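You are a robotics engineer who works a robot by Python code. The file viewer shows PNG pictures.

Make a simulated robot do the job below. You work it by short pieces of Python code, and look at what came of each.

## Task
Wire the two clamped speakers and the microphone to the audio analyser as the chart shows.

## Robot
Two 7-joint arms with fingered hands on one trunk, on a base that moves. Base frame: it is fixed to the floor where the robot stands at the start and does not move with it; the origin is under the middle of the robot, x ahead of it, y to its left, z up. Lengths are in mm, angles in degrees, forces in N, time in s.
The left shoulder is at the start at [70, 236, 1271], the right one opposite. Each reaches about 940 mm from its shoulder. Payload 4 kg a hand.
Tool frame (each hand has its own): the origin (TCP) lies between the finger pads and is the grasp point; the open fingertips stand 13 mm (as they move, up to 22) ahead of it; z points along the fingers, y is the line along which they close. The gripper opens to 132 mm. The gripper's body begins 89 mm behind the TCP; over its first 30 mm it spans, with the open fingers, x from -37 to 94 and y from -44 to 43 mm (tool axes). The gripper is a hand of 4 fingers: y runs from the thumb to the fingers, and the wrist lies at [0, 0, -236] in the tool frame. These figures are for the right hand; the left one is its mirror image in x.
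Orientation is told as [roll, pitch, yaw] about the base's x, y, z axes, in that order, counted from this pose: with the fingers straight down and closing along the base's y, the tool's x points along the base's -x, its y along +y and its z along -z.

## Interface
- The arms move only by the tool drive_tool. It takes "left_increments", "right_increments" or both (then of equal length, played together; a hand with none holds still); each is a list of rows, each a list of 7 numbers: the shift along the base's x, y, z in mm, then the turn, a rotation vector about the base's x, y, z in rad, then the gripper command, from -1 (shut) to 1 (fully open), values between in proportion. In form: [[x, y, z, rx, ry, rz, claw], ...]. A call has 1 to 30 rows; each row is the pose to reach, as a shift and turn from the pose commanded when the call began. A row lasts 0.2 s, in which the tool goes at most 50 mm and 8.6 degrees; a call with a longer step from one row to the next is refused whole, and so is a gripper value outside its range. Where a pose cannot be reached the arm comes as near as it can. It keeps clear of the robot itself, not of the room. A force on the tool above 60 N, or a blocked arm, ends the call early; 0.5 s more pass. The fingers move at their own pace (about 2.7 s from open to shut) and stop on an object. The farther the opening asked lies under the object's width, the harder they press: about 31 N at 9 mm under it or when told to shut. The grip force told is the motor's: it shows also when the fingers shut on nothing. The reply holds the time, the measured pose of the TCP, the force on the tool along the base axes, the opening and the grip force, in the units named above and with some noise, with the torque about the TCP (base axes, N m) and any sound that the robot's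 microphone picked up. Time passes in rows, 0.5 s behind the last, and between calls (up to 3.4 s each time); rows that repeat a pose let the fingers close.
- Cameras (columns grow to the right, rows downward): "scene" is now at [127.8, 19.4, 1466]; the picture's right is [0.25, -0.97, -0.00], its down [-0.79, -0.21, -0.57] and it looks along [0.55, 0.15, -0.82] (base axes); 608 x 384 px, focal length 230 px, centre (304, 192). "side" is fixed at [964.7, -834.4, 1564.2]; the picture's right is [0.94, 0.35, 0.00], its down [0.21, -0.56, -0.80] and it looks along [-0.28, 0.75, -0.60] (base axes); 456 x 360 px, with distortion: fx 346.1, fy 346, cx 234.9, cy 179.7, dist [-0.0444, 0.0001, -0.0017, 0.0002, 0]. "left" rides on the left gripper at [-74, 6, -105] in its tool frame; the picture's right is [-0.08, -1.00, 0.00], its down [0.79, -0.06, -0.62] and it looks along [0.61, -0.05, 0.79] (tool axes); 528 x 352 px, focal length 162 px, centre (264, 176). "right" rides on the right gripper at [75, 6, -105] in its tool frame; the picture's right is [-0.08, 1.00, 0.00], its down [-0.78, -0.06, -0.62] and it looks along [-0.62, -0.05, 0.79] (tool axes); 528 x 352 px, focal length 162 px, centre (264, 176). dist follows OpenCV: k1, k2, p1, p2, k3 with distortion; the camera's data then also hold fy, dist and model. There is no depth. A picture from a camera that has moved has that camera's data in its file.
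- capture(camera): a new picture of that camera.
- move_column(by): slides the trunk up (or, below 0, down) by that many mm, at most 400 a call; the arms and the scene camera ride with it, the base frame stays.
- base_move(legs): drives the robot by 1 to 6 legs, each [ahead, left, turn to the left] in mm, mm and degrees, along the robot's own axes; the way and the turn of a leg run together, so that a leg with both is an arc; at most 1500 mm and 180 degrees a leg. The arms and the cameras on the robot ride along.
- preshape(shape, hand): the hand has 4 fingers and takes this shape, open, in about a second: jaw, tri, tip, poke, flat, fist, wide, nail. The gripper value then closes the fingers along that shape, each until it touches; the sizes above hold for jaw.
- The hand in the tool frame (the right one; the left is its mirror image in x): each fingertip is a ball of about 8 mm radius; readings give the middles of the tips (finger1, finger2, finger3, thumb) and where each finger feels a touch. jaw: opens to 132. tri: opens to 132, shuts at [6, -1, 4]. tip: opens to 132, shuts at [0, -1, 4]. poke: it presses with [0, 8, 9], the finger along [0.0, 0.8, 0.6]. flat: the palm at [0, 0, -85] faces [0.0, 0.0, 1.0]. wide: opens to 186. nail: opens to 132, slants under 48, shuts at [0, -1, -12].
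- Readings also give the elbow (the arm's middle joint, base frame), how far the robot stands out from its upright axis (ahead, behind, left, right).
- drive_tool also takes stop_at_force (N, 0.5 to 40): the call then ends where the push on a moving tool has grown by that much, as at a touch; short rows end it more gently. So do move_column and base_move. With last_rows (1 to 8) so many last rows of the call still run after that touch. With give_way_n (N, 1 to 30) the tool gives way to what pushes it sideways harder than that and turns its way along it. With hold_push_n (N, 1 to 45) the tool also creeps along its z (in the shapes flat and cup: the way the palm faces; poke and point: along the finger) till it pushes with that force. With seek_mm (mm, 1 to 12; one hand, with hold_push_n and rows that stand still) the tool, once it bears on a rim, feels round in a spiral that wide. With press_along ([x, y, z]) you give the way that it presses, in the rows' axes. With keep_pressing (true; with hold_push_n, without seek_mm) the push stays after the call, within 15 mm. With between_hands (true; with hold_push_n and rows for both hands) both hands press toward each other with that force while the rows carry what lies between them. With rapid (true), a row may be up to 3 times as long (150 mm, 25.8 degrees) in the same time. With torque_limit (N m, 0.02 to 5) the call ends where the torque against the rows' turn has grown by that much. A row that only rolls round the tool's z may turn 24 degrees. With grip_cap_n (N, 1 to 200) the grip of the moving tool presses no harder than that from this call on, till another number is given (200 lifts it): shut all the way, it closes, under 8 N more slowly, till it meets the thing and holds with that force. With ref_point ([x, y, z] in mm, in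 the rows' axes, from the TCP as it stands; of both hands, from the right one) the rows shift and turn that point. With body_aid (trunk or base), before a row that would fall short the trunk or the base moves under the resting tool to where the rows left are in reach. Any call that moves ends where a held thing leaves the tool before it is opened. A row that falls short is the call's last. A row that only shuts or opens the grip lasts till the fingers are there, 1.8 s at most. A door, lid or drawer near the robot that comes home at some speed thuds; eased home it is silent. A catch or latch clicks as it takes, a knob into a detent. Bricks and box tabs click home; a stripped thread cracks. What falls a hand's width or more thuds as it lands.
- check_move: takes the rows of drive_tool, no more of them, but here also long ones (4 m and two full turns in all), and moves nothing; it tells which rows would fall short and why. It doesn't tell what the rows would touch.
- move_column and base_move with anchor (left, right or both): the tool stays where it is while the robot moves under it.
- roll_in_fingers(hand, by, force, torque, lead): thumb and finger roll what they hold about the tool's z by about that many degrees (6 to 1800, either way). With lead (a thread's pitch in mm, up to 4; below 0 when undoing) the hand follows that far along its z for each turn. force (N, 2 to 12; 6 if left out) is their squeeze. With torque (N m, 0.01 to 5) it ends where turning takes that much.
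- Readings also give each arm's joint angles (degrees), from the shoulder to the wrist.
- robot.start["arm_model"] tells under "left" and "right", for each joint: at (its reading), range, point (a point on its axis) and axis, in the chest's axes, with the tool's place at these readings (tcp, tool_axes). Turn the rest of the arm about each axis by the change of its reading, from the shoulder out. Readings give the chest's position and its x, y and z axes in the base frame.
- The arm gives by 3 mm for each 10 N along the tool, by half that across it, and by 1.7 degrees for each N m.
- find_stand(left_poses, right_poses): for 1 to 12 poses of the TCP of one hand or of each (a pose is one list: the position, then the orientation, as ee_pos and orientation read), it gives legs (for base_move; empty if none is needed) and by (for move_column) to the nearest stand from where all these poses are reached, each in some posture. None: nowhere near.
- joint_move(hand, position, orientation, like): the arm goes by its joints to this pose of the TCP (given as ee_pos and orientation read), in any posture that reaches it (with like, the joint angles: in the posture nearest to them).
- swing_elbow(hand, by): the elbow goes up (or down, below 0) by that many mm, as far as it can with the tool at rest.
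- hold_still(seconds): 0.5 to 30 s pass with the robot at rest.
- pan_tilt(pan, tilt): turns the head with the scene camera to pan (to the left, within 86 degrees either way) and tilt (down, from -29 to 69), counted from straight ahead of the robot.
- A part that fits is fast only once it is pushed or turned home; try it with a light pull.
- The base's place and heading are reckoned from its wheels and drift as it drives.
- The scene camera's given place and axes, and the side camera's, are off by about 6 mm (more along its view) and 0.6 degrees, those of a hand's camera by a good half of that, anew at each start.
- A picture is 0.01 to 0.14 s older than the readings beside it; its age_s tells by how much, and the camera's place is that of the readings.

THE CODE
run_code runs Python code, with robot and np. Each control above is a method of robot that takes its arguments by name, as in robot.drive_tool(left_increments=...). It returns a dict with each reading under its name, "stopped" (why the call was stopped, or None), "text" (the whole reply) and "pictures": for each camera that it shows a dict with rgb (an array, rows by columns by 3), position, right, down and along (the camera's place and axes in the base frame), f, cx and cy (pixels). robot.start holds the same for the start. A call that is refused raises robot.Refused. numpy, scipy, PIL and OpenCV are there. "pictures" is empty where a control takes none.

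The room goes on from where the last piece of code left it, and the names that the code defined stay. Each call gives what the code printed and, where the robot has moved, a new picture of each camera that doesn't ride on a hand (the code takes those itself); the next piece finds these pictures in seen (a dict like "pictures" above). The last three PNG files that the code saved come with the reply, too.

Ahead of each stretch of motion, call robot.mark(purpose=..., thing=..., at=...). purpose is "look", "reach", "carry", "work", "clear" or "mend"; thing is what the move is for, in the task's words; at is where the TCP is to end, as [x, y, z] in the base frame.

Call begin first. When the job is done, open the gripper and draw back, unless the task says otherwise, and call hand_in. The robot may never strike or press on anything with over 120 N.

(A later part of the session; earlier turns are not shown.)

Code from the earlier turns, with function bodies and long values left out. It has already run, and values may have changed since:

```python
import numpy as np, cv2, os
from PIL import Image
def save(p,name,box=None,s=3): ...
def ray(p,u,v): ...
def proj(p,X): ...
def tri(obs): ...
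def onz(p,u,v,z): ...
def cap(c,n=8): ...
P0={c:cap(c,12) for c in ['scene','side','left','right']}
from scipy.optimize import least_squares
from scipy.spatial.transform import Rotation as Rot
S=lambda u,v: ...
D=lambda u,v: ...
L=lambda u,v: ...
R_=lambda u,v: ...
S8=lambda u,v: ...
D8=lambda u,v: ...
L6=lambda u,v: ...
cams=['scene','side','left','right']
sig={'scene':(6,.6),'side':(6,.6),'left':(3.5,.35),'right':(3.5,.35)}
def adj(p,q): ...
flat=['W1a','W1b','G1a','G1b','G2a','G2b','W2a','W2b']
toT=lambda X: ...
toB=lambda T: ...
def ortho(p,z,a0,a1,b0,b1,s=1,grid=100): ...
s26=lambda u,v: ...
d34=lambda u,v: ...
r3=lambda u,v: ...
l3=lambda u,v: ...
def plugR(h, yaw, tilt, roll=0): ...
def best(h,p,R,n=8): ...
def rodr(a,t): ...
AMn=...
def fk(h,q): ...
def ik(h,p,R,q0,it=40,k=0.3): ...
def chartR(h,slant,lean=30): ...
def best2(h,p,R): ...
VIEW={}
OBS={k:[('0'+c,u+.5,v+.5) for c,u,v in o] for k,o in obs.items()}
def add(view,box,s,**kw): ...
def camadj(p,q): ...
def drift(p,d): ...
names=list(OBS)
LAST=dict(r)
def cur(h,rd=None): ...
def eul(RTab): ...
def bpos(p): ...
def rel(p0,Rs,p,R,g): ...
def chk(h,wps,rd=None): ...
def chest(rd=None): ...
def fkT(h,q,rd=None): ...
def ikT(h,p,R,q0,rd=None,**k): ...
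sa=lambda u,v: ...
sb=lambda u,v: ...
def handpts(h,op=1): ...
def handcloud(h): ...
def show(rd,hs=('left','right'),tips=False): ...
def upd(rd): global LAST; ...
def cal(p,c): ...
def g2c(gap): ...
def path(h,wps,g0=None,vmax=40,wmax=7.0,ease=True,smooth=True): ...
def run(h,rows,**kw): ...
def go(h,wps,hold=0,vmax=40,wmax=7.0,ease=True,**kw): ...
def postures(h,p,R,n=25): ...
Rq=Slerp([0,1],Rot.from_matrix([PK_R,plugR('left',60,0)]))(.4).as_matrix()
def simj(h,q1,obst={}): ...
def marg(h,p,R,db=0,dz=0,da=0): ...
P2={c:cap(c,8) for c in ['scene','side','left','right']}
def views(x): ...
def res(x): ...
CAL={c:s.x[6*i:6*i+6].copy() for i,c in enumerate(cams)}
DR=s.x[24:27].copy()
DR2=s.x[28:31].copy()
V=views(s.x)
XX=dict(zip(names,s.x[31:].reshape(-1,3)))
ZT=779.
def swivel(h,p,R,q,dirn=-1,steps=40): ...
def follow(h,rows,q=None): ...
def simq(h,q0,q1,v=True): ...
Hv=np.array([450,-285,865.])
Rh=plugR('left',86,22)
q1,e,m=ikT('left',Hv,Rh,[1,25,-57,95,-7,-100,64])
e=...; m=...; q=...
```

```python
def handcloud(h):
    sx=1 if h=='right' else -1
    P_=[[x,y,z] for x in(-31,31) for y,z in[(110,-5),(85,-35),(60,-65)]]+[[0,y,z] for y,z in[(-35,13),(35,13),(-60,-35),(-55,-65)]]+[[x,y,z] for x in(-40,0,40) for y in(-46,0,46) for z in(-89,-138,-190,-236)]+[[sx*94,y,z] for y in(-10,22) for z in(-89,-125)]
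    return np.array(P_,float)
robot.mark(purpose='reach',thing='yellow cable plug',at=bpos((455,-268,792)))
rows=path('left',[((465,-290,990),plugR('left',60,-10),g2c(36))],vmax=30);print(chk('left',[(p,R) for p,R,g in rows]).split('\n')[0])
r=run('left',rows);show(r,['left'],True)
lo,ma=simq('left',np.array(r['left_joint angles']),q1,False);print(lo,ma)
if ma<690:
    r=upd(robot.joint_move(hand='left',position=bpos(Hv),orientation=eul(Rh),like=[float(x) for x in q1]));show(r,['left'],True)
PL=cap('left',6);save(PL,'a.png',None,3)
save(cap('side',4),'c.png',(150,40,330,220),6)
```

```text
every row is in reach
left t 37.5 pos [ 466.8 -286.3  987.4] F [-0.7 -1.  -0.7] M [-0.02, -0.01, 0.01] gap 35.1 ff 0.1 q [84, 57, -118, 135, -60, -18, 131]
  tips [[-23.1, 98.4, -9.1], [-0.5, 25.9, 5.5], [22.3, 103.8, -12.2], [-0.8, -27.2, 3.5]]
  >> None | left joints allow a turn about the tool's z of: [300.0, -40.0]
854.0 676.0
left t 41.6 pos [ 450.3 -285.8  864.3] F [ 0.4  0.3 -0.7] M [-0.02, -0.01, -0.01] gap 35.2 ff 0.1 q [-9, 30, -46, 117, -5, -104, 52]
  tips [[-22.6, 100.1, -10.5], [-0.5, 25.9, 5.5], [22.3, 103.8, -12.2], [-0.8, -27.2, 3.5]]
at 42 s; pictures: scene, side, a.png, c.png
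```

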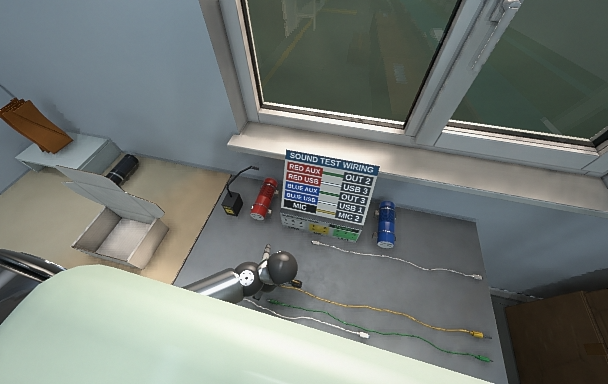

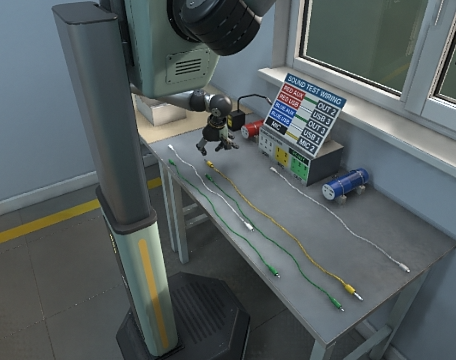

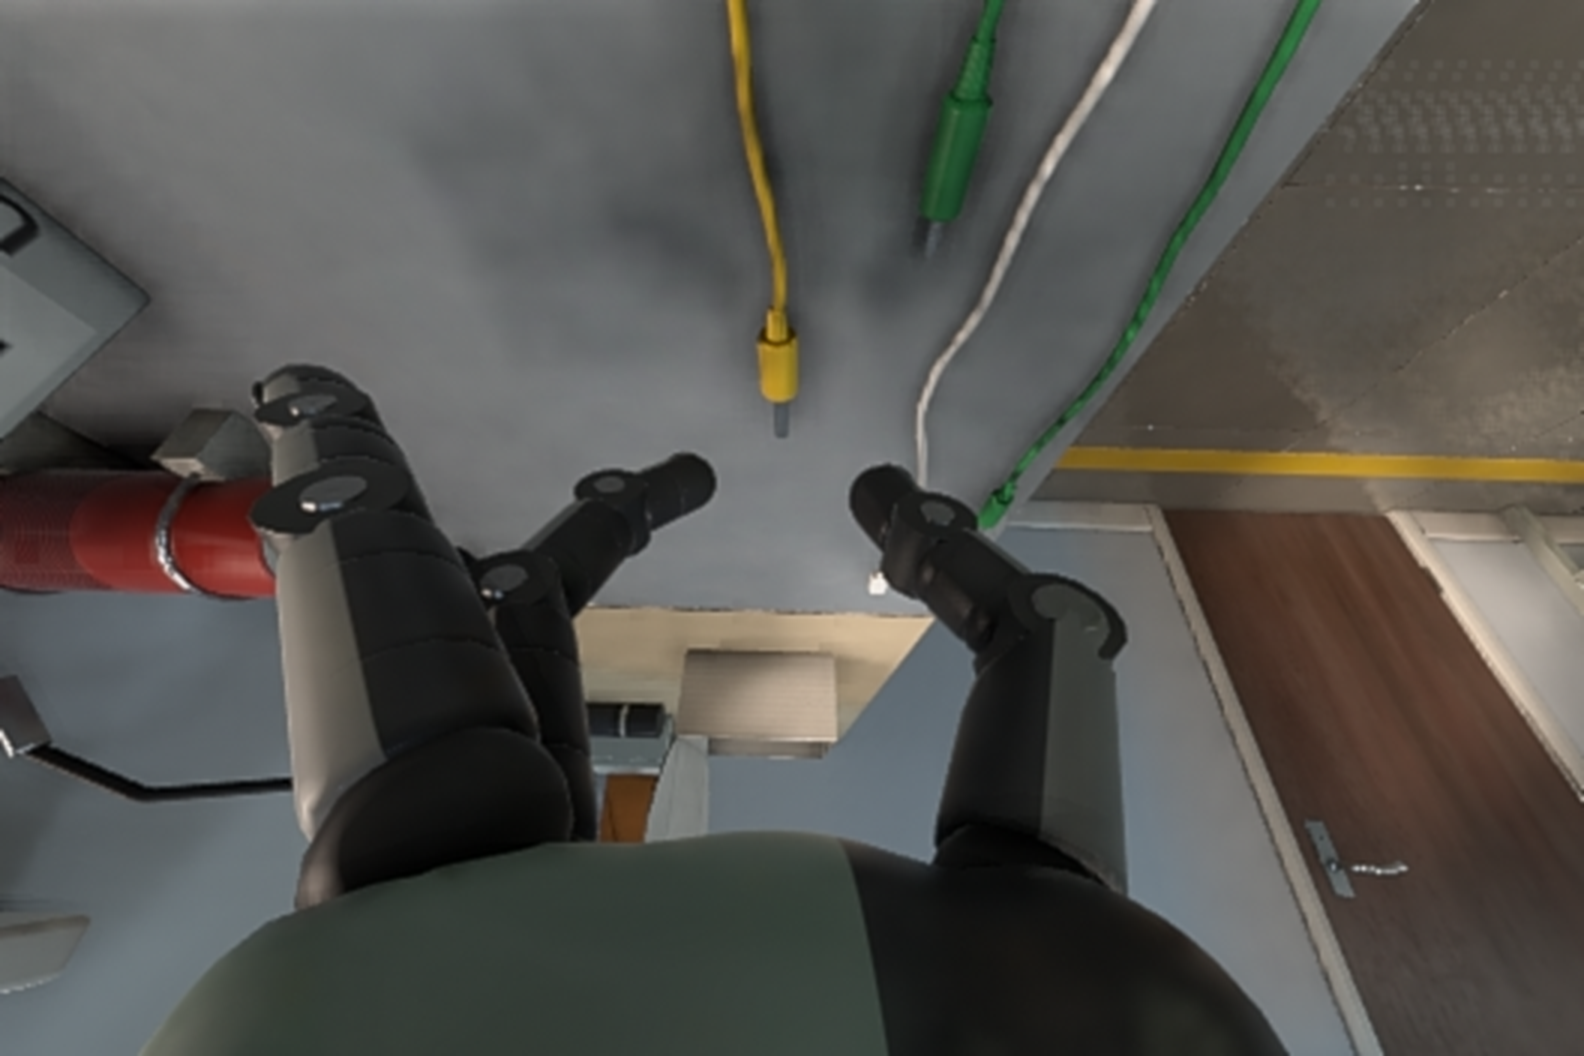

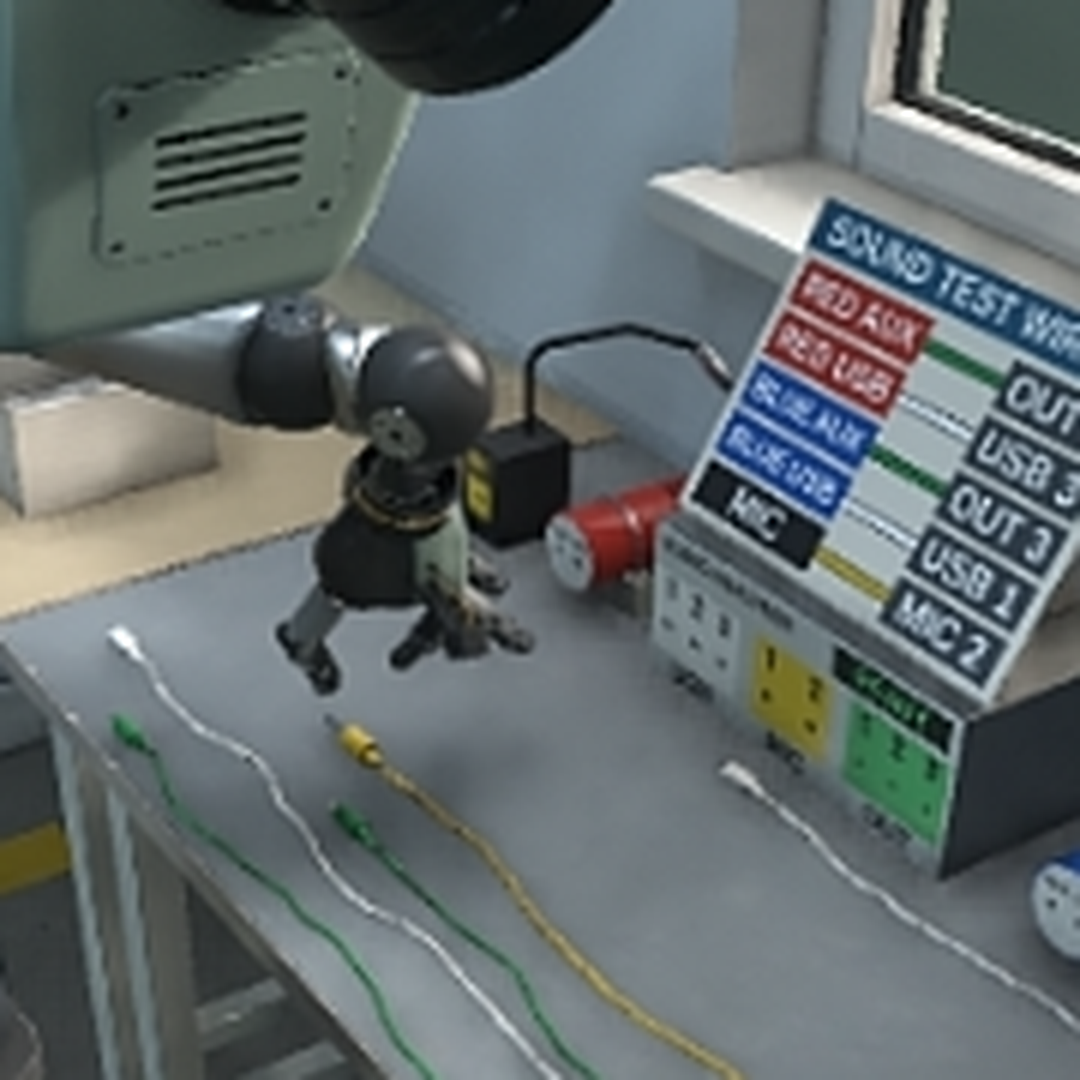

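```python
PICS={}
def snap(c,name=None,n=6):
    ims=[];po=[];ax=[]
    for i in range(n):
        p=robot.capture(camera=c)['pictures'][c];ims.append(p['rgb'].astype(float));po.append(p['position']);ax.append([p['right'],p['down'],p['along']])
    p=dict(p);p['rgbf']=np.mean(ims,0);p['rgb']=np.clip(p['rgbf'],0,255).astype(np.uint8)
    p['position']=np.mean(po,0);p['right'],p['down'],p['along']=np.mean(ax,0);p['sd']=np.std(po,0)
    p['kind']=c;p['rd']={k:v for k,v in LAST.items() if k not in('pictures','text')}
    if name: PICS[name]=p
    return p
def C_(p):
    if isinstance(p,str): p=PICS[p]
    q=camadj(p,CAL[p['kind']])
    return drift(drift(q,DR),DR2) if p['kind']=='side' else q
def pj(p,Xt): return proj(p,toB(Xt))
def samp(p,Xt,gain=1,gam=1):
    uv=(pj(p,Xt)-.5).astype(np.float32)
    im=cv2.remap(p['rgbf'].astype(np.float32),uv[...,0],uv[...,1],cv2.INTER_CUBIC)
    return np.clip(255*(np.clip(im,0,255)/255)**gam*gain,0,255).astype(np.uint8)
def plane(p,o,ex,ey,w,h,s,grid=10,gain=1,gam=1,lab=None):
    """view of the plane through o (centre); ex to the right, ey up; labels in table coords along ex, ey"""
    o=np.array(o,float);ex=np.array(ex,float);ey=np.array(ey,float)
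    xs=(np.arange(int(w*s))+.5)/s-w/2;ys=h/2-(np.arange(int(h*s))+.5)/s
    Y,X=np.meshgrid(ys,xs,indexing='ij')
    im=np.ascontiguousarray(samp(p,o+X[...,None]*ex+Y[...,None]*ey,gain,gam))
    if grid:
        ov=im.copy();cx=o@ex;cy=o@ey;sx=ex.sum();sy=ey.sum()
        for g in np.arange(np.ceil((cx-w/2)/grid)*grid,cx+w/2,grid):
            x=int(round((g-cx+w/2)*s));cv2.line(ov,(x,0),(x,im.shape[0]),(0,255,255),1);cv2.putText(im,'%d'%(g*sx),(x+2,12),0,.42,(255,0,255),1);cv2.putText(ov,'%d'%(g*sx),(x+2,12),0,.42,(255,0,255),1)
        for g in np.arange(np.ceil((cy-h/2)/grid)*grid,cy+h/2,grid):
            y=int(round((cy+h/2-g)*s));cv2.line(ov,(0,y),(im.shape[1],y),(0,255,255),1);cv2.putText(im,'%d'%(g*sy),(2,y-2),0,.42,(255,0,255),1);cv2.putText(ov,'%d'%(g*sy),(2,y-2),0,.42,(255,0,255),1)
        im=cv2.addWeighted(im,.65,ov,.35,0)
    return im
top=lambda p,c,w=100,h=60,s=10,**k:plane(p,c,[0,-1,0],[1,0,0],w,h,s,**k)
front=lambda p,c,w=100,h=60,s=10,**k:plane(p,c,[0,-1,0],[0,0,1],w,h,s,**k)
def out(name,*ims,ax=0):
    m=max(i.shape[1-ax] for i in ims)
    ims=[np.pad(i,((0,4 if ax==0 else m-i.shape[0]),(0,m-i.shape[1] if ax==0 else 4),(0,0))) for i in ims]
    Image.fromarray(np.concatenate(ims,ax)).save(name)
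def zoom(p,box,s,gain=1,gam=1):
    x0,y0,x1,y1=box
    X,Y=np.meshgrid(x0+(np.arange(int((x1-x0)*s))+.5)/s-.5,y0+(np.arange(int((y1-y0)*s))+.5)/s-.5)
    im=cv2.remap(p['rgbf'].astype(np.float32),X.astype(np.float32),Y.astype(np.float32),cv2.INTER_CUBIC)
    return np.clip(255*(np.clip(im,0,255)/255)**gam*gain,0,255).astype(np.uint8)
p=snap('left','Ya_h',10);print(p['sd'],toT(C_(p)['position']))
out('a.png',top(C_(p),(455,-255,787),110,50,12,gam=.8),top(C_(p),(407,-335,785),110,50,12,gam=.8))
out('b.png',zoom(p,(190,90,330,190),10,gam=.7))
```

```text
[0. 0. 0.] [ 447.5 -392.5  935.3]
at 42 s; pictures: a.png, b.png
```

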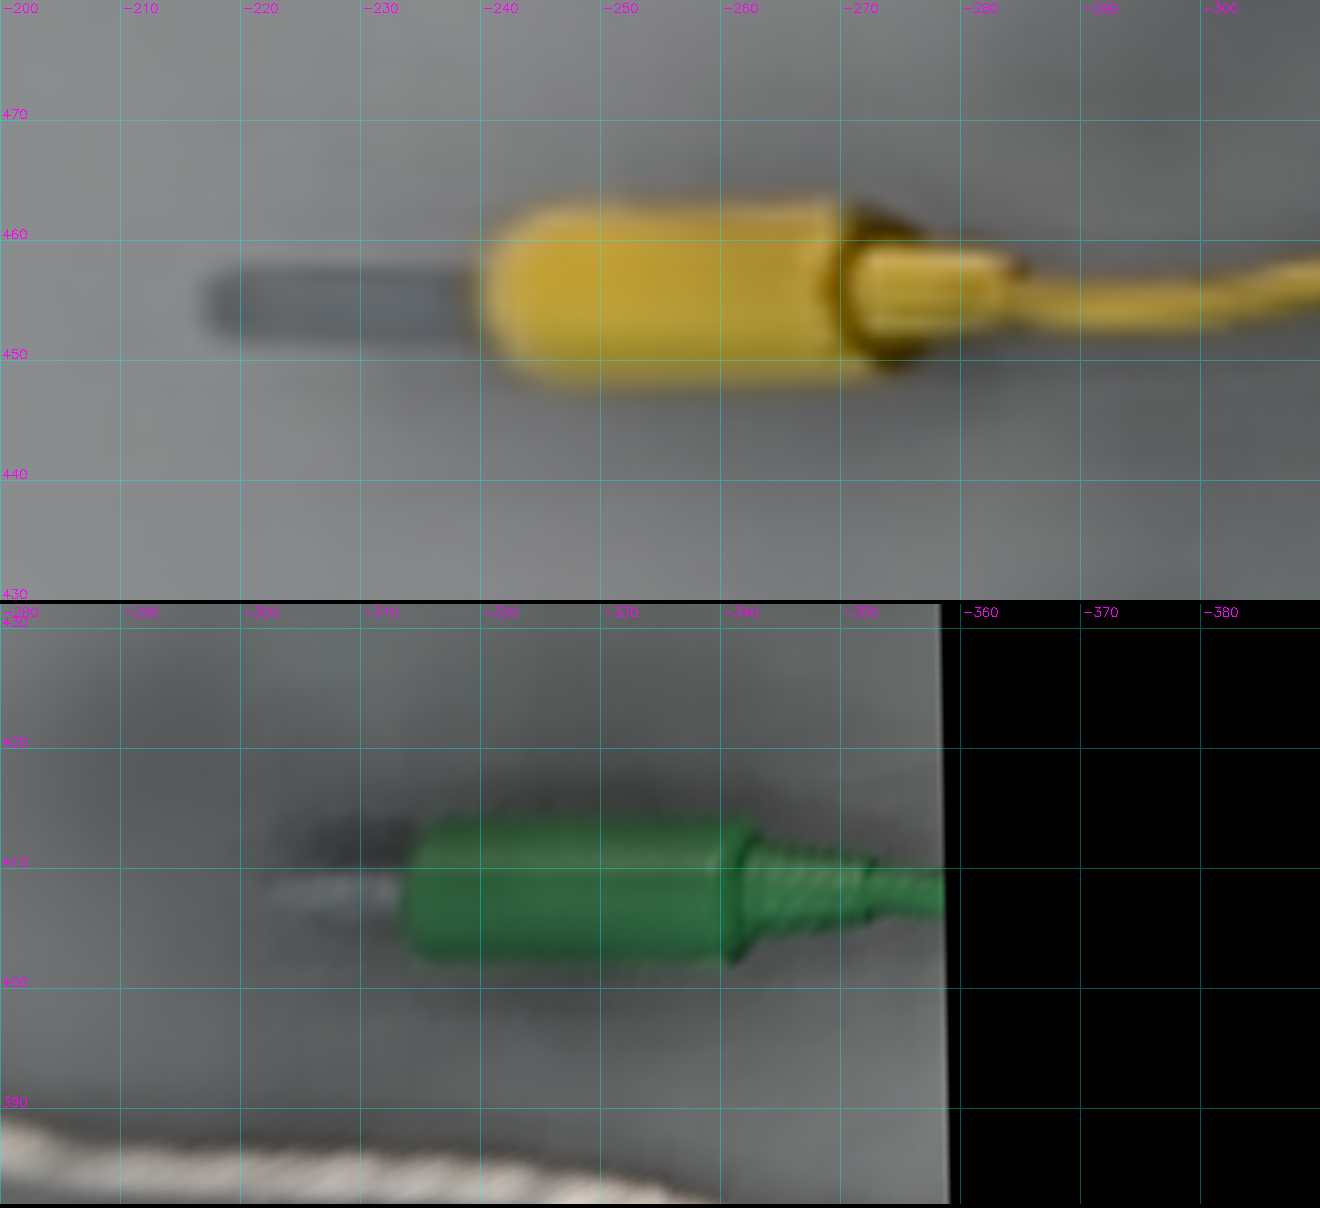

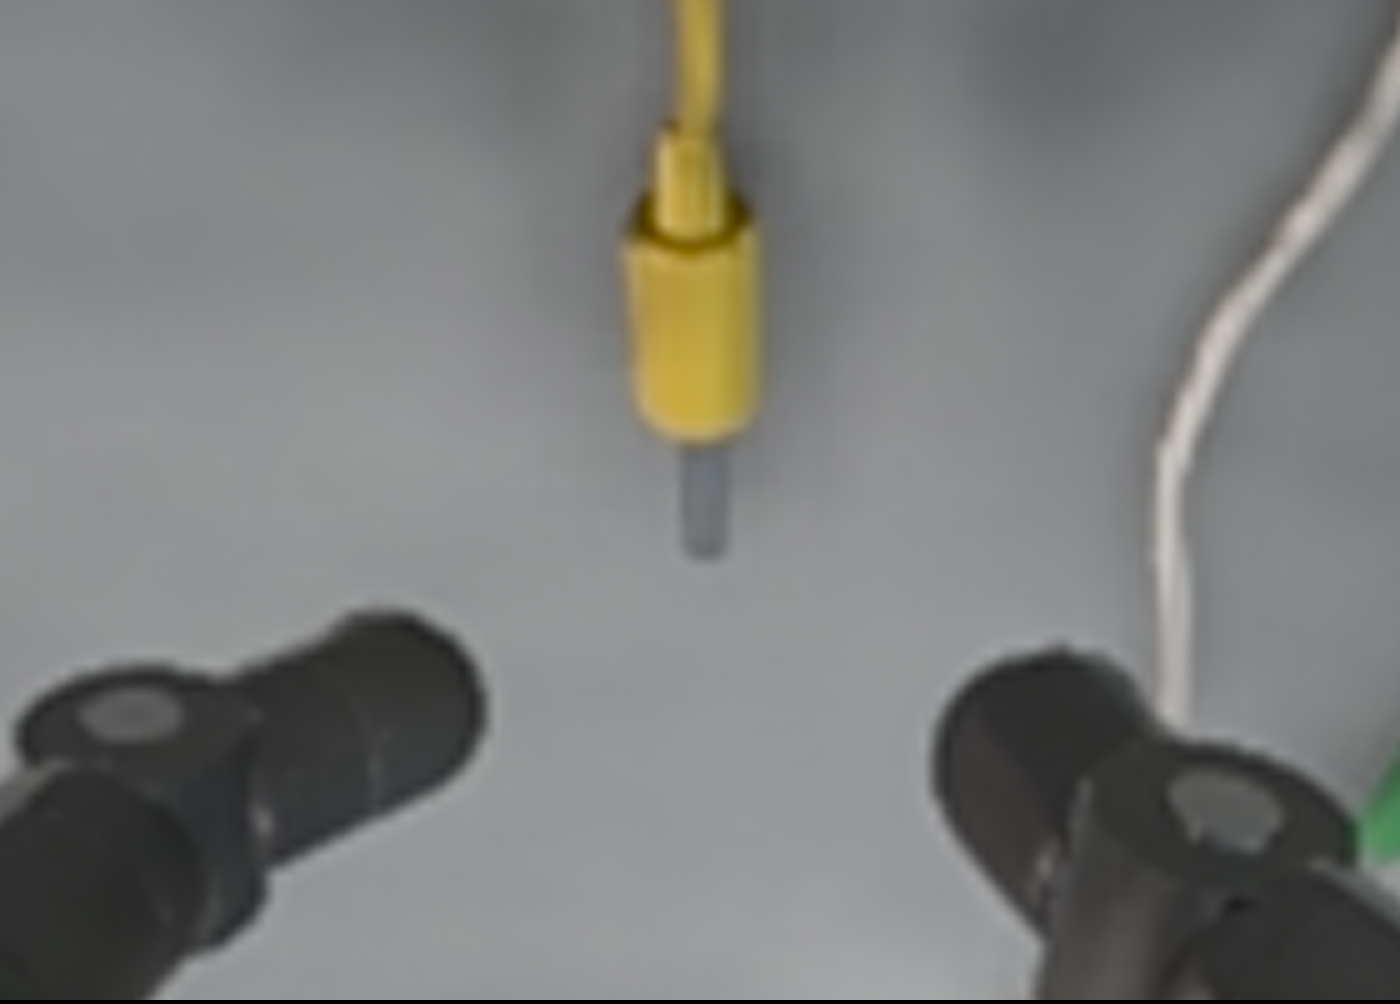

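```python
def tool2T(h,x,rd=None):
    p,R=cur(h,rd);return np.asarray(x)@R.T+p
pc=C_('Ya_h')
print(pj(pc,tool2T('left',[-.5,25.9,5.5])),(228.8,160.5),pj(pc,tool2T('left',[-.8,-27.2,3.5])),(295,166.7))
PIN=np.array([0,-.7,4.3])
def dvec(yaw): return np.array([np.cos(np.radians(yaw)),np.sin(np.radians(yaw)),0])
def pickpose(h,ab,yaw,tilt,zc=8.8):
    R=plugR(h,yaw,tilt);return np.array([ab[0],ab[1],ZT+zc])-R@PIN,R
Pk,Rk=pickpose('left',(455.8,-267),91,29)
rows=path('left',[(Pk+[0,-5,30],Rk,g2c(27)),(Pk+[0,0,6],Rk,g2c(25))],vmax=18)
print(chk('left',[(p,R) for p,R,g in rows]+[(Pk-[0,0,4],Rk)]).split('\n')[0])
r=run('left',rows);show(r,['left'],True);print(Pk)
p=snap('left','Ya_6');out('a.png',zoom(p,(190,100,340,200),9,gam=.7))
```

```text
[229.5 158.4] (228.8, 160.5) [295.1 164. ] (295, 166.7)
every row is in reach
left t 43.3 pos [ 455.4 -269.   798.5] F [ 0.1 -0.1 -0.9] M [-0.01, -0.02, 0.05] gap 25.0 ff 0.1 q [-2, 29, -53, 101, -5, -100, 61]
  tips [[-22.5, 101.7, -11.8], [-0.3, 20.2, 4.8], [22.9, 99.7, -9.3], [-0.2, -21.7, 3.5]]
  >> None | left joints allow a turn about the tool's z of: [280.0, -160.0]
[ 456.5 -269.1  791.6]
at 43 s; pictures: scene, side, a.png
```

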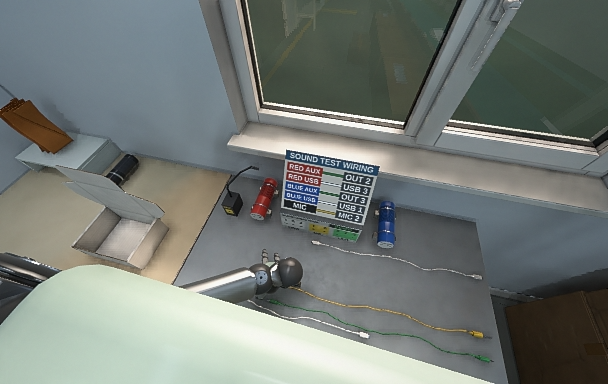

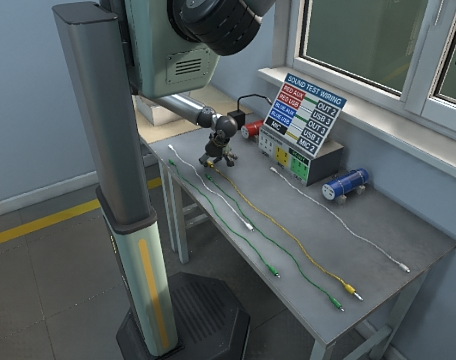

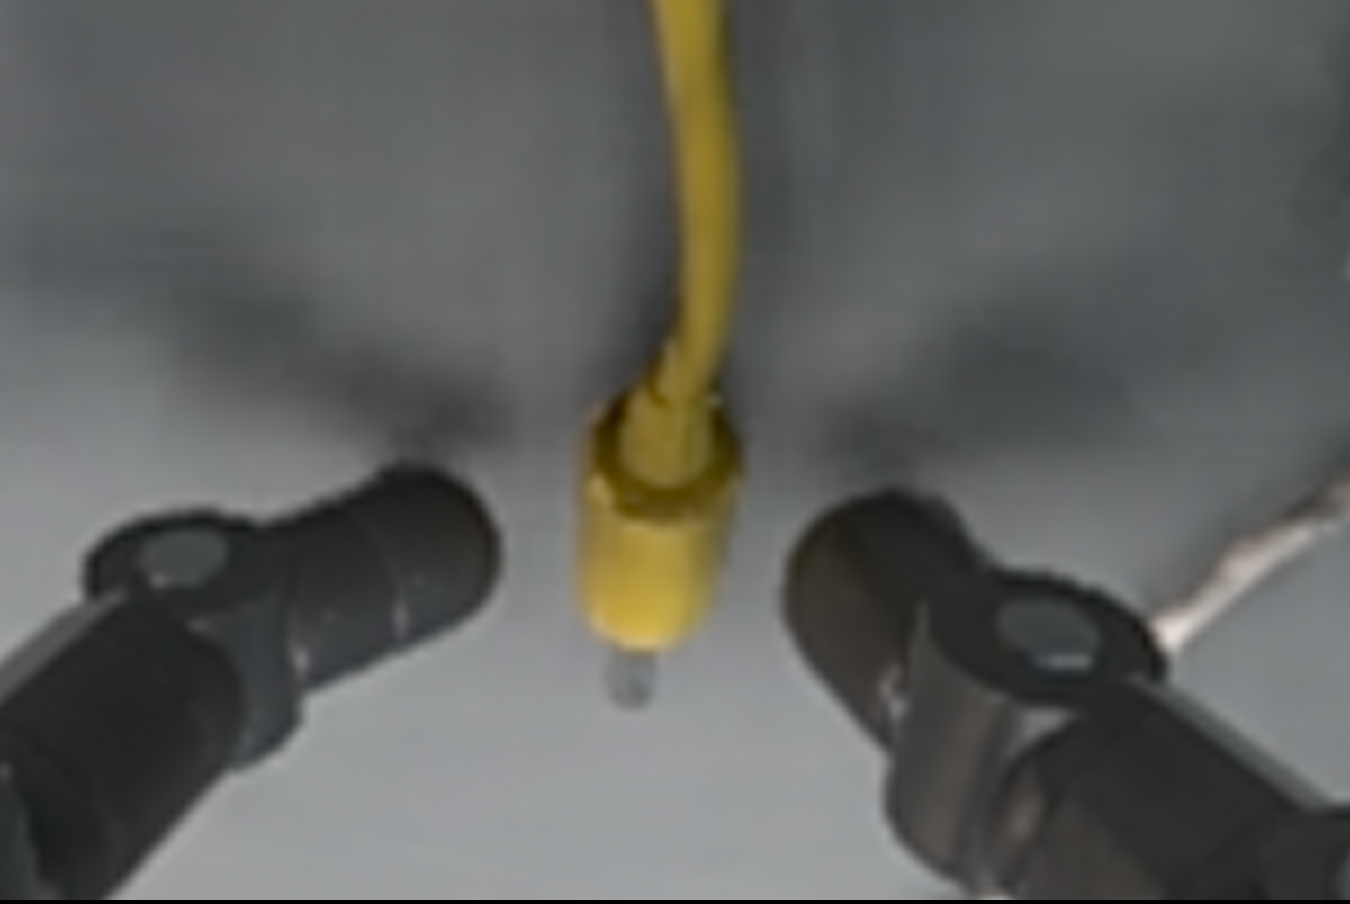

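```python
p,R=cur('left')
r=go('left',[(p+[.3,0,-12],R,g2c(25))],vmax=1.5,ease=False,stop_at_force=2);show(r,['left'],True)
p=snap('left','Ya_0');out('a.png',zoom(p,(190,100,340,200),9,gam=.7))
```

```text
left t 44.8 pos [ 454.6 -269.1  796. ] F [-0.1 -0.5 -0.2] M [-0.07, 0.04, -0.02] gap 25.4 ff 0.1 q [-2, 28, -54, 100, -5, -100, 61]
  tips [[-22.5, 101.7, -11.8], [-0.3, 20.2, 4.8], [22.9, 99.7, -9.3], [-0.2, -22.3, 3.5]]
  >> stopped in row 5 (left hand): the force on the tool changed by as much as was asked; the commanded pose now lies on the row's line, as far along as the tool got | left joints allow a turn about the tool's z of: [280.0, -160.0] | stopped in row 5 (left hand): the force on the tool changed by as much as was asked; the commanded pose now lies on the row's line, as far along as the tool got
at 45 s; pictures: scene, side, a.png
```

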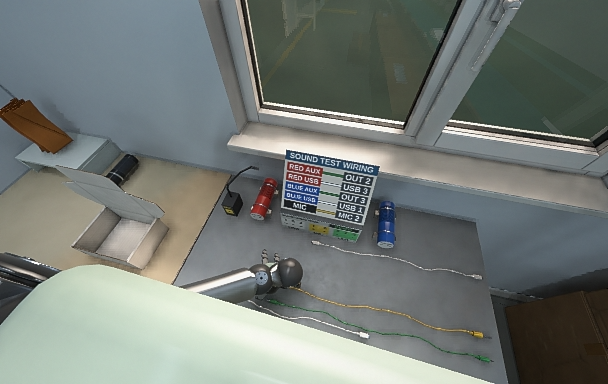

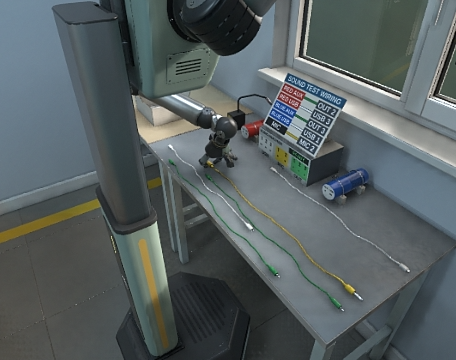

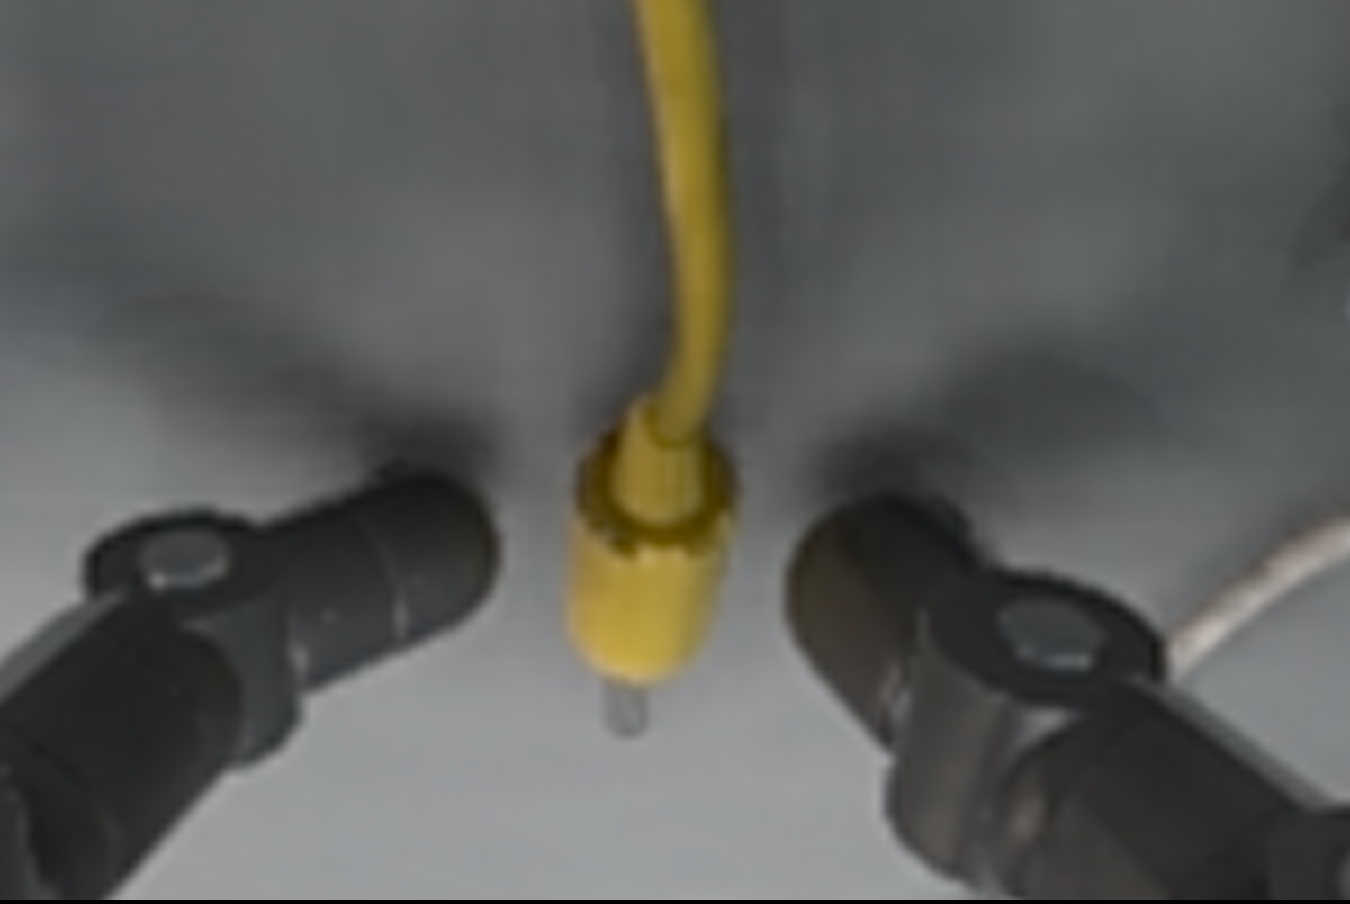

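```python
for n in ['Ya_h','Ya_6','Ya_0']:
    p=PICS[n];VIEW[n]=('left',p,2)
    pt,Rt=cur('left',p['rd']);print(n,Rt.T@(toT(p['position'])-pt),np.round(Rt.T@toT(p['along']),4).tolist())
add('Ya_h',(190,90),10,Yrear=(692,230),Ytip=(706,547))
add('Ya_6',(190,100),9,Yrear=(664,453),Ytip=(630,688))
add('Ya_0',(190,100),9,Yrear=(657,490),Ytip=(626,718))
TIPO=[('Ya_h',[-.2,25.9,5.3],(228.8,160.5)),('Ya_h',[-.2,-27.2,3.5],(295,166.7)),('Ya_6',[-.2,20.2,4.8],(190+412/9,100+551/9)),('Ya_6',[-.2,-21.9,3.5],(190+888/9,100+596/9))]
def solve(verbose=[]):
    global names,CAL,DR,DR2,V,XX,ZB
    names=[k for k in OBS if len(OBS[k])>1]
    x0=np.r_[np.concatenate([CAL[c] for c in cams]),DR,ZT,DR2];V=views(x0)
    X0=np.array([XX[k] if k in XX else tri([(V[n],u,v) for n,u,v in OBS[k]])[0] for k in names])
    byv={n:[(i,u,v) for i,k in enumerate(names) for m,u,v in OBS[k] if m==n] for n in VIEW}
    byv={n:(np.array([a[0] for a in l]),np.array([a[1:] for a in l])) for n,l in byv.items() if l}
    tp=[(n,toB(tool2T(VIEW[n][0],x,VIEW[n][1]['rd'])),np.array(uv)) for n,x,uv in TIPO]
    def res(x):
        V=views(x);X=x[31:].reshape(-1,3);r=[]
        for i,c in enumerate(cams): r+=list(x[6*i:6*i+3]/sig[c][0]/np.array([.7,.7,1.3]))+list(x[6*i+3:6*i+6]/sig[c][1])
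        r+=list(x[24:27]/[20,20,2])+list(x[28:31]/[5,5,.6])
        for n,(I,UV) in byv.items(): r+=list(((proj(V[n],X[I])-UV)/(.6 if n[0].isdigit() else .35)).ravel())
        for n,Xp,uv in tp: r+=list((proj(V[n],Xp)-uv)/.5)
        for k,Xk in zip(names,X):
            if k in flat: r.append((Xk[2]-x[27]-5)/1.5)
            if k in['chartBL','chartBR','anBFR','tabFR','tabBR']: r.append((Xk[2]-x[27]-1)/1.5)
            if k in('Yrear','Ytip'): r.append((Xk[2]-x[27]-7.5)/.4)
        return np.array(r)
    s=least_squares(res,np.r_[x0,X0.ravel()],loss='soft_l1')
    print(round(s.cost,1),np.round(s.x[:24].reshape(4,6),2).tolist(),np.round(s.x[24:31],2).tolist())
    CAL={c:s.x[6*i:6*i+6].copy() for i,c in enumerate(cams)};DR=s.x[24:27].copy();DR2=s.x[28:31].copy();ZB=s.x[27]
    V=views(s.x);XX=dict(zip(names,s.x[31:].reshape(-1,3)))
    for k in verbose: print(k,np.round(toT(XX[k]),2).tolist(),[np.round(proj(V[n],XX[k])-[u,v],1).tolist() for n,u,v in OBS[k]])
    print('tips',[np.round(proj(V[n],Xp)-uv,1).tolist() for n,Xp,uv in tp])
solve(['Yrear','Ytip','anTFR','anTFL','blueface','micTFL'])
print(tool2T('left',[-.2,20.2,4.8]),tool2T('left',[-.2,-22,3.5]),tool2T('left',[-22.5,101.7,-11.8]))
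```

```text
Ya_h [ -72.1    4.9 -105.2] [0.6146, -0.0484, 0.7874]
Ya_6 [ -73.6    5.1 -104. ] [0.6142, -0.0485, 0.7877]
Ya_0 [ -73.9    5.  -103.7] [0.6148, -0.0481, 0.7872]
77.4 [[-3.34, 8.07, 4.6, -0.12, 0.07, 0.09], [0.82, 1.95, -3.15, 0.28, 0.11, -0.14], [0.53, 0.38, 0.76, -0.06, 0.38, -0.08], [-0.24, -0.44, -1.22, 0.1, -0.53, -0.01]] [4.11, -0.35, -1.19, 777.18, -1.13, 1.48, -0.07]
Yrear [454.16, -270.64, 784.51] [[1.1, -0.5], [0.0, 1.0], [-0.4, -0.1]]
Ytip [453.35, -217.5, 784.7] [[0.7, -0.0], [0.0, 0.5], [-0.4, -0.4]]
anTFR [682.54, -577.97, 892.76] [[-0.1, 0.4], [-0.1, 0.8], [-0.1, 0.0], [-0.1, 0.1], [0.1, -0.1], [-0.5, 0.2], [-0.7, -0.8], [1.1, 0.1]]
anTFL [683.42, -279.99, 890.77] [[-0.2, -1.4], [-1.0, 0.6], [-0.1, -0.1], [0.3, -0.8], [-0.2, 0.2], [-0.0, -0.5], [-0.0, -0.0], [-0.3, -0.1]]
blueface [680.69, -680.25, 821.32] [[0.1, 0.2], [-0.4, -0.1], [-0.3, 0.4], [0.2, -0.3], [-0.2, -0.2]]
micTFL [683.72, -34.65, 855.17] [[-0.1, 0.3], [-0.2, 0.3], [1.6, -0.4], [-0.6, -0.1], [0.4, 0.1], [-0.1, -1.0]]
tips [[0.1, -1.4], [0.0, -1.9], [0.3, 1.1], [-0.1, 0.5]]
[ 474.8 -266.6  791.7] [ 432.6 -268.   792.8] [ 556.8 -292.6  795.5]
at 45 s; pictures: none, as the robot has not moved
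```

```python
rr=robot.capture(camera='left');print(rr.keys());print(open('now.json').read()[:600])
def mount(h,p,rd):
    pt,Rt=cur(h,rd);C=np.stack([toT(p['right']),toT(p['down']),toT(p['along'])],1)
    return Rt.T@(toT(p['position'])-pt),Rt.T@C
MT={}
for h in['left','right']:
    l=[mount(h,P0[h],robot.start)]
    if h=='left': l+=[mount(h,PICS[n],PICS[n]['rd']) for n in['Ya_6','Ya_0']]+[mount(h,P2[h],dict(left_ee_pos=toB([642,-400.4,1176.7]),left_orientation=eul(Rq)))][:0]
    print(h,[np.round(a[0],2).tolist() for a in l])
    MT[h]=(np.mean([a[0] for a in l],0),Rot.from_matrix([a[1] for a in l]).mean().as_matrix())
def toolp(p):
    if isinstance(p,str): p=PICS[p]
    C=Rot.from_matrix(np.stack([toT(p['right']),toT(p['down']),toT(p['along'])],1)).as_matrix();t,M=MT[p['kind']]
    R=C@M.T;return toT(p['position'])-R@t,R
for n in ['Ya_h','Ya_6','Ya_0']: print(n,toolp(n)[0],cur('left',PICS[n]['rd'])[0])
```

```text
dict_keys(['stopped', 'text', 'taken', 'pictures'])
{"scene": "pics/240_scene", "side": "pics/240_side"}
left [[-73.01, 5.41, -104.12], [-73.59, 5.1, -104.02], [-73.92, 5.02, -103.74]]
right [[74.69, 6.17, -104.87]]
Ya_h [ 450.2 -284.9  866. ] [ 450.3 -285.8  864.3]
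Ya_6 [ 455.4 -269.1  798.5] [ 455.4 -269.   798.5]
Ya_0 [ 454.6 -269.3  795.7] [ 454.6 -269.1  796. ]
at 45 s; pictures: none, as the robot has not moved
```

```python
print(rr['taken'])
_t2=tool2T
def tool2T(h,x,rd=None):
    if isinstance(rd,dict) and 'rgb' in rd: p,R=toolp(rd)
    else: p,R=cur(h,rd)
    return np.asarray(x)@R.T+p
import inspect
def solve(verbose=[]):
    global names,CAL,DR,DR2,V,XX,ZB
    names=[k for k in OBS if len(OBS[k])>1]
    x0=np.r_[np.concatenate([CAL[c] for c in cams]),DR,ZT,DR2];V=views(x0)
    X0=np.array([XX[k] if k in XX else tri([(V[n],u,v) for n,u,v in OBS[k]])[0] for k in names])
    byv={n:[(i,u,v) for i,k in enumerate(names) for m,u,v in OBS[k] if m==n] for n in VIEW}
    byv={n:(np.array([a[0] for a in l]),np.array([a[1:] for a in l])) for n,l in byv.items() if l}
    tp=[(n,toB(tool2T(VIEW[n][0],x,VIEW[n][1])),np.array(uv)) for n,x,uv in TIPO]
    def res(x):
        V=views(x);X=x[31:].reshape(-1,3);r=[]
        for i,c in enumerate(cams): r+=list(x[6*i:6*i+3]/sig[c][0]/np.array([.7,.7,1.3]))+list(x[6*i+3:6*i+6]/sig[c][1])
        r+=list(x[24:27]/[20,20,2])+list(x[28:31]/[5,5,.6])
        for n,(I,UV) in byv.items(): r+=list(((proj(V[n],X[I])-UV)/(.6 if n[0].isdigit() else .35)).ravel())
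        for n,Xp,uv in tp: r+=list((proj(V[n],Xp)-uv)/.5)
        for k,Xk in zip(names,X):
            if k in flat: r.append((Xk[2]-x[27]-5)/1.5)
            if k in['chartBL','chartBR','anBFR','tabFR','tabBR']: r.append((Xk[2]-x[27]-1)/1.5)
            if k in('Yrear','Ytip'): r.append((Xk[2]-x[27]-7.5)/.4)
        return np.array(r)
    s=least_squares(res,np.r_[x0,X0.ravel()],loss='soft_l1')
    print(round(s.cost,1),np.round(s.x[:24].reshape(4,6),2).tolist(),np.round(s.x[24:31],2).tolist())
    CAL={c:s.x[6*i:6*i+6].copy() for i,c in enumerate(cams)};DR=s.x[24:27].copy();DR2=s.x[28:31].copy();ZB=s.x[27]
    V=views(s.x);XX=dict(zip(names,s.x[31:].reshape(-1,3)))
    for k in verbose: print(k,np.round(toT(XX[k]),2).tolist(),[np.round(proj(V[n],XX[k])-[u,v],1).tolist() for n,u,v in OBS[k]])
    print('tips',[np.round(proj(V[n],Xp)-uv,1).tolist() for n,Xp,uv in tp])
solve(['Yrear','Ytip'])
print(tool2T('left',[-.2,20.2,4.8],PICS['Ya_0']),tool2T('left',[-.2,-22,3.5],PICS['Ya_0']))
```

```text
71.0 [[-3.39, 8.01, 4.94, -0.11, 0.04, 0.06], [1.13, 1.74, -2.22, 0.29, 0.09, -0.18], [0.6, 1.0, 0.8, -0.03, 0.38, -0.14], [0.17, -0.43, -0.65, 0.09, -0.47, -0.03]] [4.05, -0.34, -1.19, 777.51, -1.07, 1.35, -0.07]
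Yrear [454.06, -270.19, 784.85] [[1.2, -0.4], [0.0, 0.9], [-0.4, -0.1]]
Ytip [453.25, -217.1, 785.04] [[0.8, -0.0], [0.0, 0.4], [-0.4, -0.5]]
tips [[0.1, 0.2], [0.1, -0.2], [0.2, 0.3], [-0.1, -0.2]]
[ 474.7 -266.8  791.4] [ 432.5 -268.2  792.5]
at 45 s; pictures: none, as the robot has not moved
```

```python
p,R=cur('left')
r=go('left',[(p+[-.3,3,-2],R,g2c(25)),(p+[-.3,3,-8],R,g2c(25))],vmax=1.2,ease=False,stop_at_force=3.5);show(r,['left'],True)
p=snap('left','Ya_00');out('a.png',zoom(p,(190,100,340,200),9,gam=.7));print(toolp(p)[0])
```

```text
left t 45.9 pos [ 454.7 -268.8  795.8] F [ 0.1 -0.6  1.2] M [-0.02, 0.06, 0.01] gap 25.5 ff 0.2 q [-2, 28, -53, 100, -5, -100, 61]
  tips [[-22.5, 101.7, -11.8], [-0.3, 20.2, 4.8], [22.9, 99.7, -9.3], [0.1, -21.9, 3.3]]
  >> stopped in row 3 (left hand): the force on the tool changed by as much as was asked; the commanded pose now lies on the row's line, as far along as the tool got | left_touch: [-, -, -, [-6.0, -24.7, 13.0]] | left joints allow a turn about the tool's z of: [280.0, -160.0] | stopped in row 3 (left hand): the force on the tool changed by as much as was asked; the commanded pose now lies on the row's line, as far along as the tool got
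[ 454.7 -268.9  795.5]
at 46 s; pictures: scene, side, a.png
```

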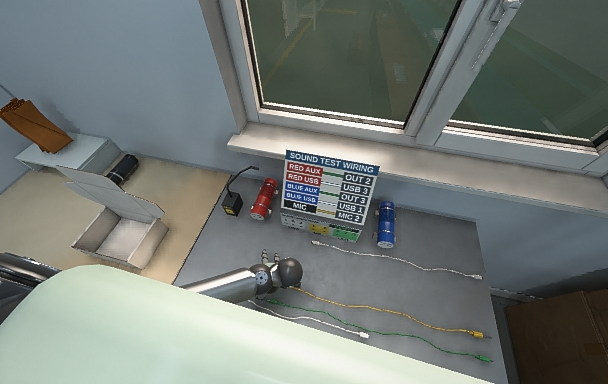

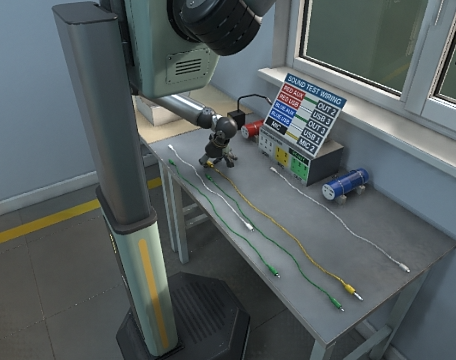

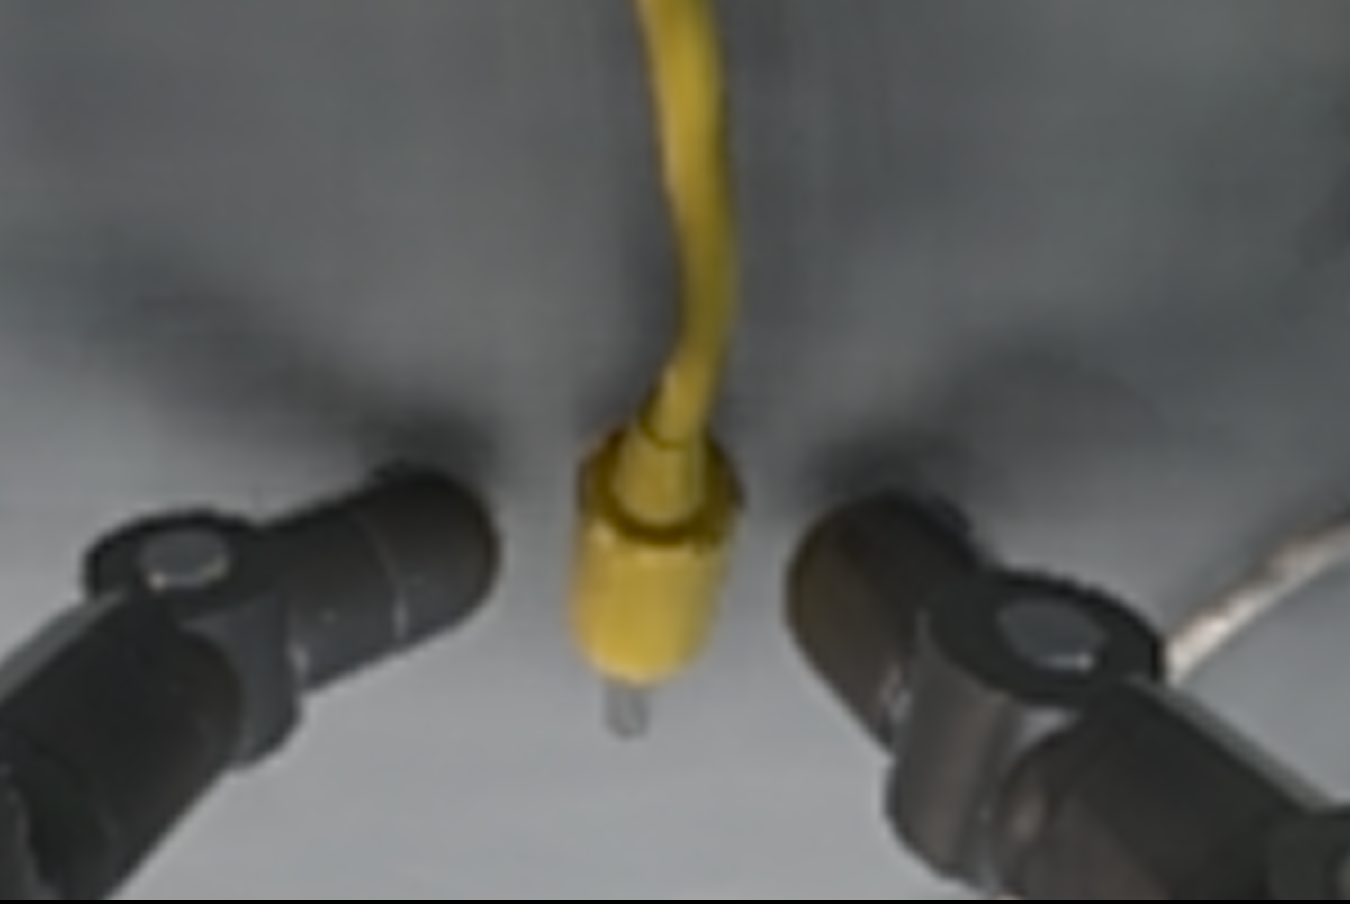

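```python
print(toT(PL['position']),toT(PICS['Ya_h']['position']))
def shift(a,b,box):
    x0,y0,x1,y1=box;A=cv2.cvtColor(a['rgbf'].astype(np.float32),cv2.COLOR_RGB2GRAY)[y0:y1,x0:x1];B=cv2.cvtColor(b['rgbf'].astype(np.float32),cv2.COLOR_RGB2GRAY)[y0:y1,x0:x1]
    W=np.eye(2,3,dtype=np.float32);cc,W=cv2.findTransformECC(A,B,W,cv2.MOTION_TRANSLATION,(3,100,1e-6),None,3);return np.round(W[:,2],2).tolist(),round(cc,3)
print('img shift',shift(PL,PICS['Ya_h'],(240,90,280,150)))
Xp=toB([455,-260,788]);print('pred',np.round(proj(PICS['Ya_h'],Xp)-proj(PL,Xp),2).tolist())
for a,b in[('Ya_0','Ya_00'),('Ya_6','Ya_0')]:
    print(shift(PICS[a],PICS[b],(249,135,276,185)),np.round(proj(PICS[b],Xp)-proj(PICS[a],Xp),2).tolist())
ZT=781.3
out('a.png',*[top(C_(n),(455,-250,ZT+7.5),110,30,12,gam=.8) for n in['Ya_h','Ya_6','Ya_00']])
```

```text
[ 447.8 -392.3  934.6] [ 447.8 -392.3  934.6]
img shift ([-0.0, -0.0], 1.0)
pred [-0.0, -0.0]
([0.44999998807907104, -0.12999999523162842], 0.955) [0.2, 0.03]
([-0.949999988079071, 3.490000009536743], 0.938) [-1.11, 2.97]
at 46 s; pictures: a.png
```

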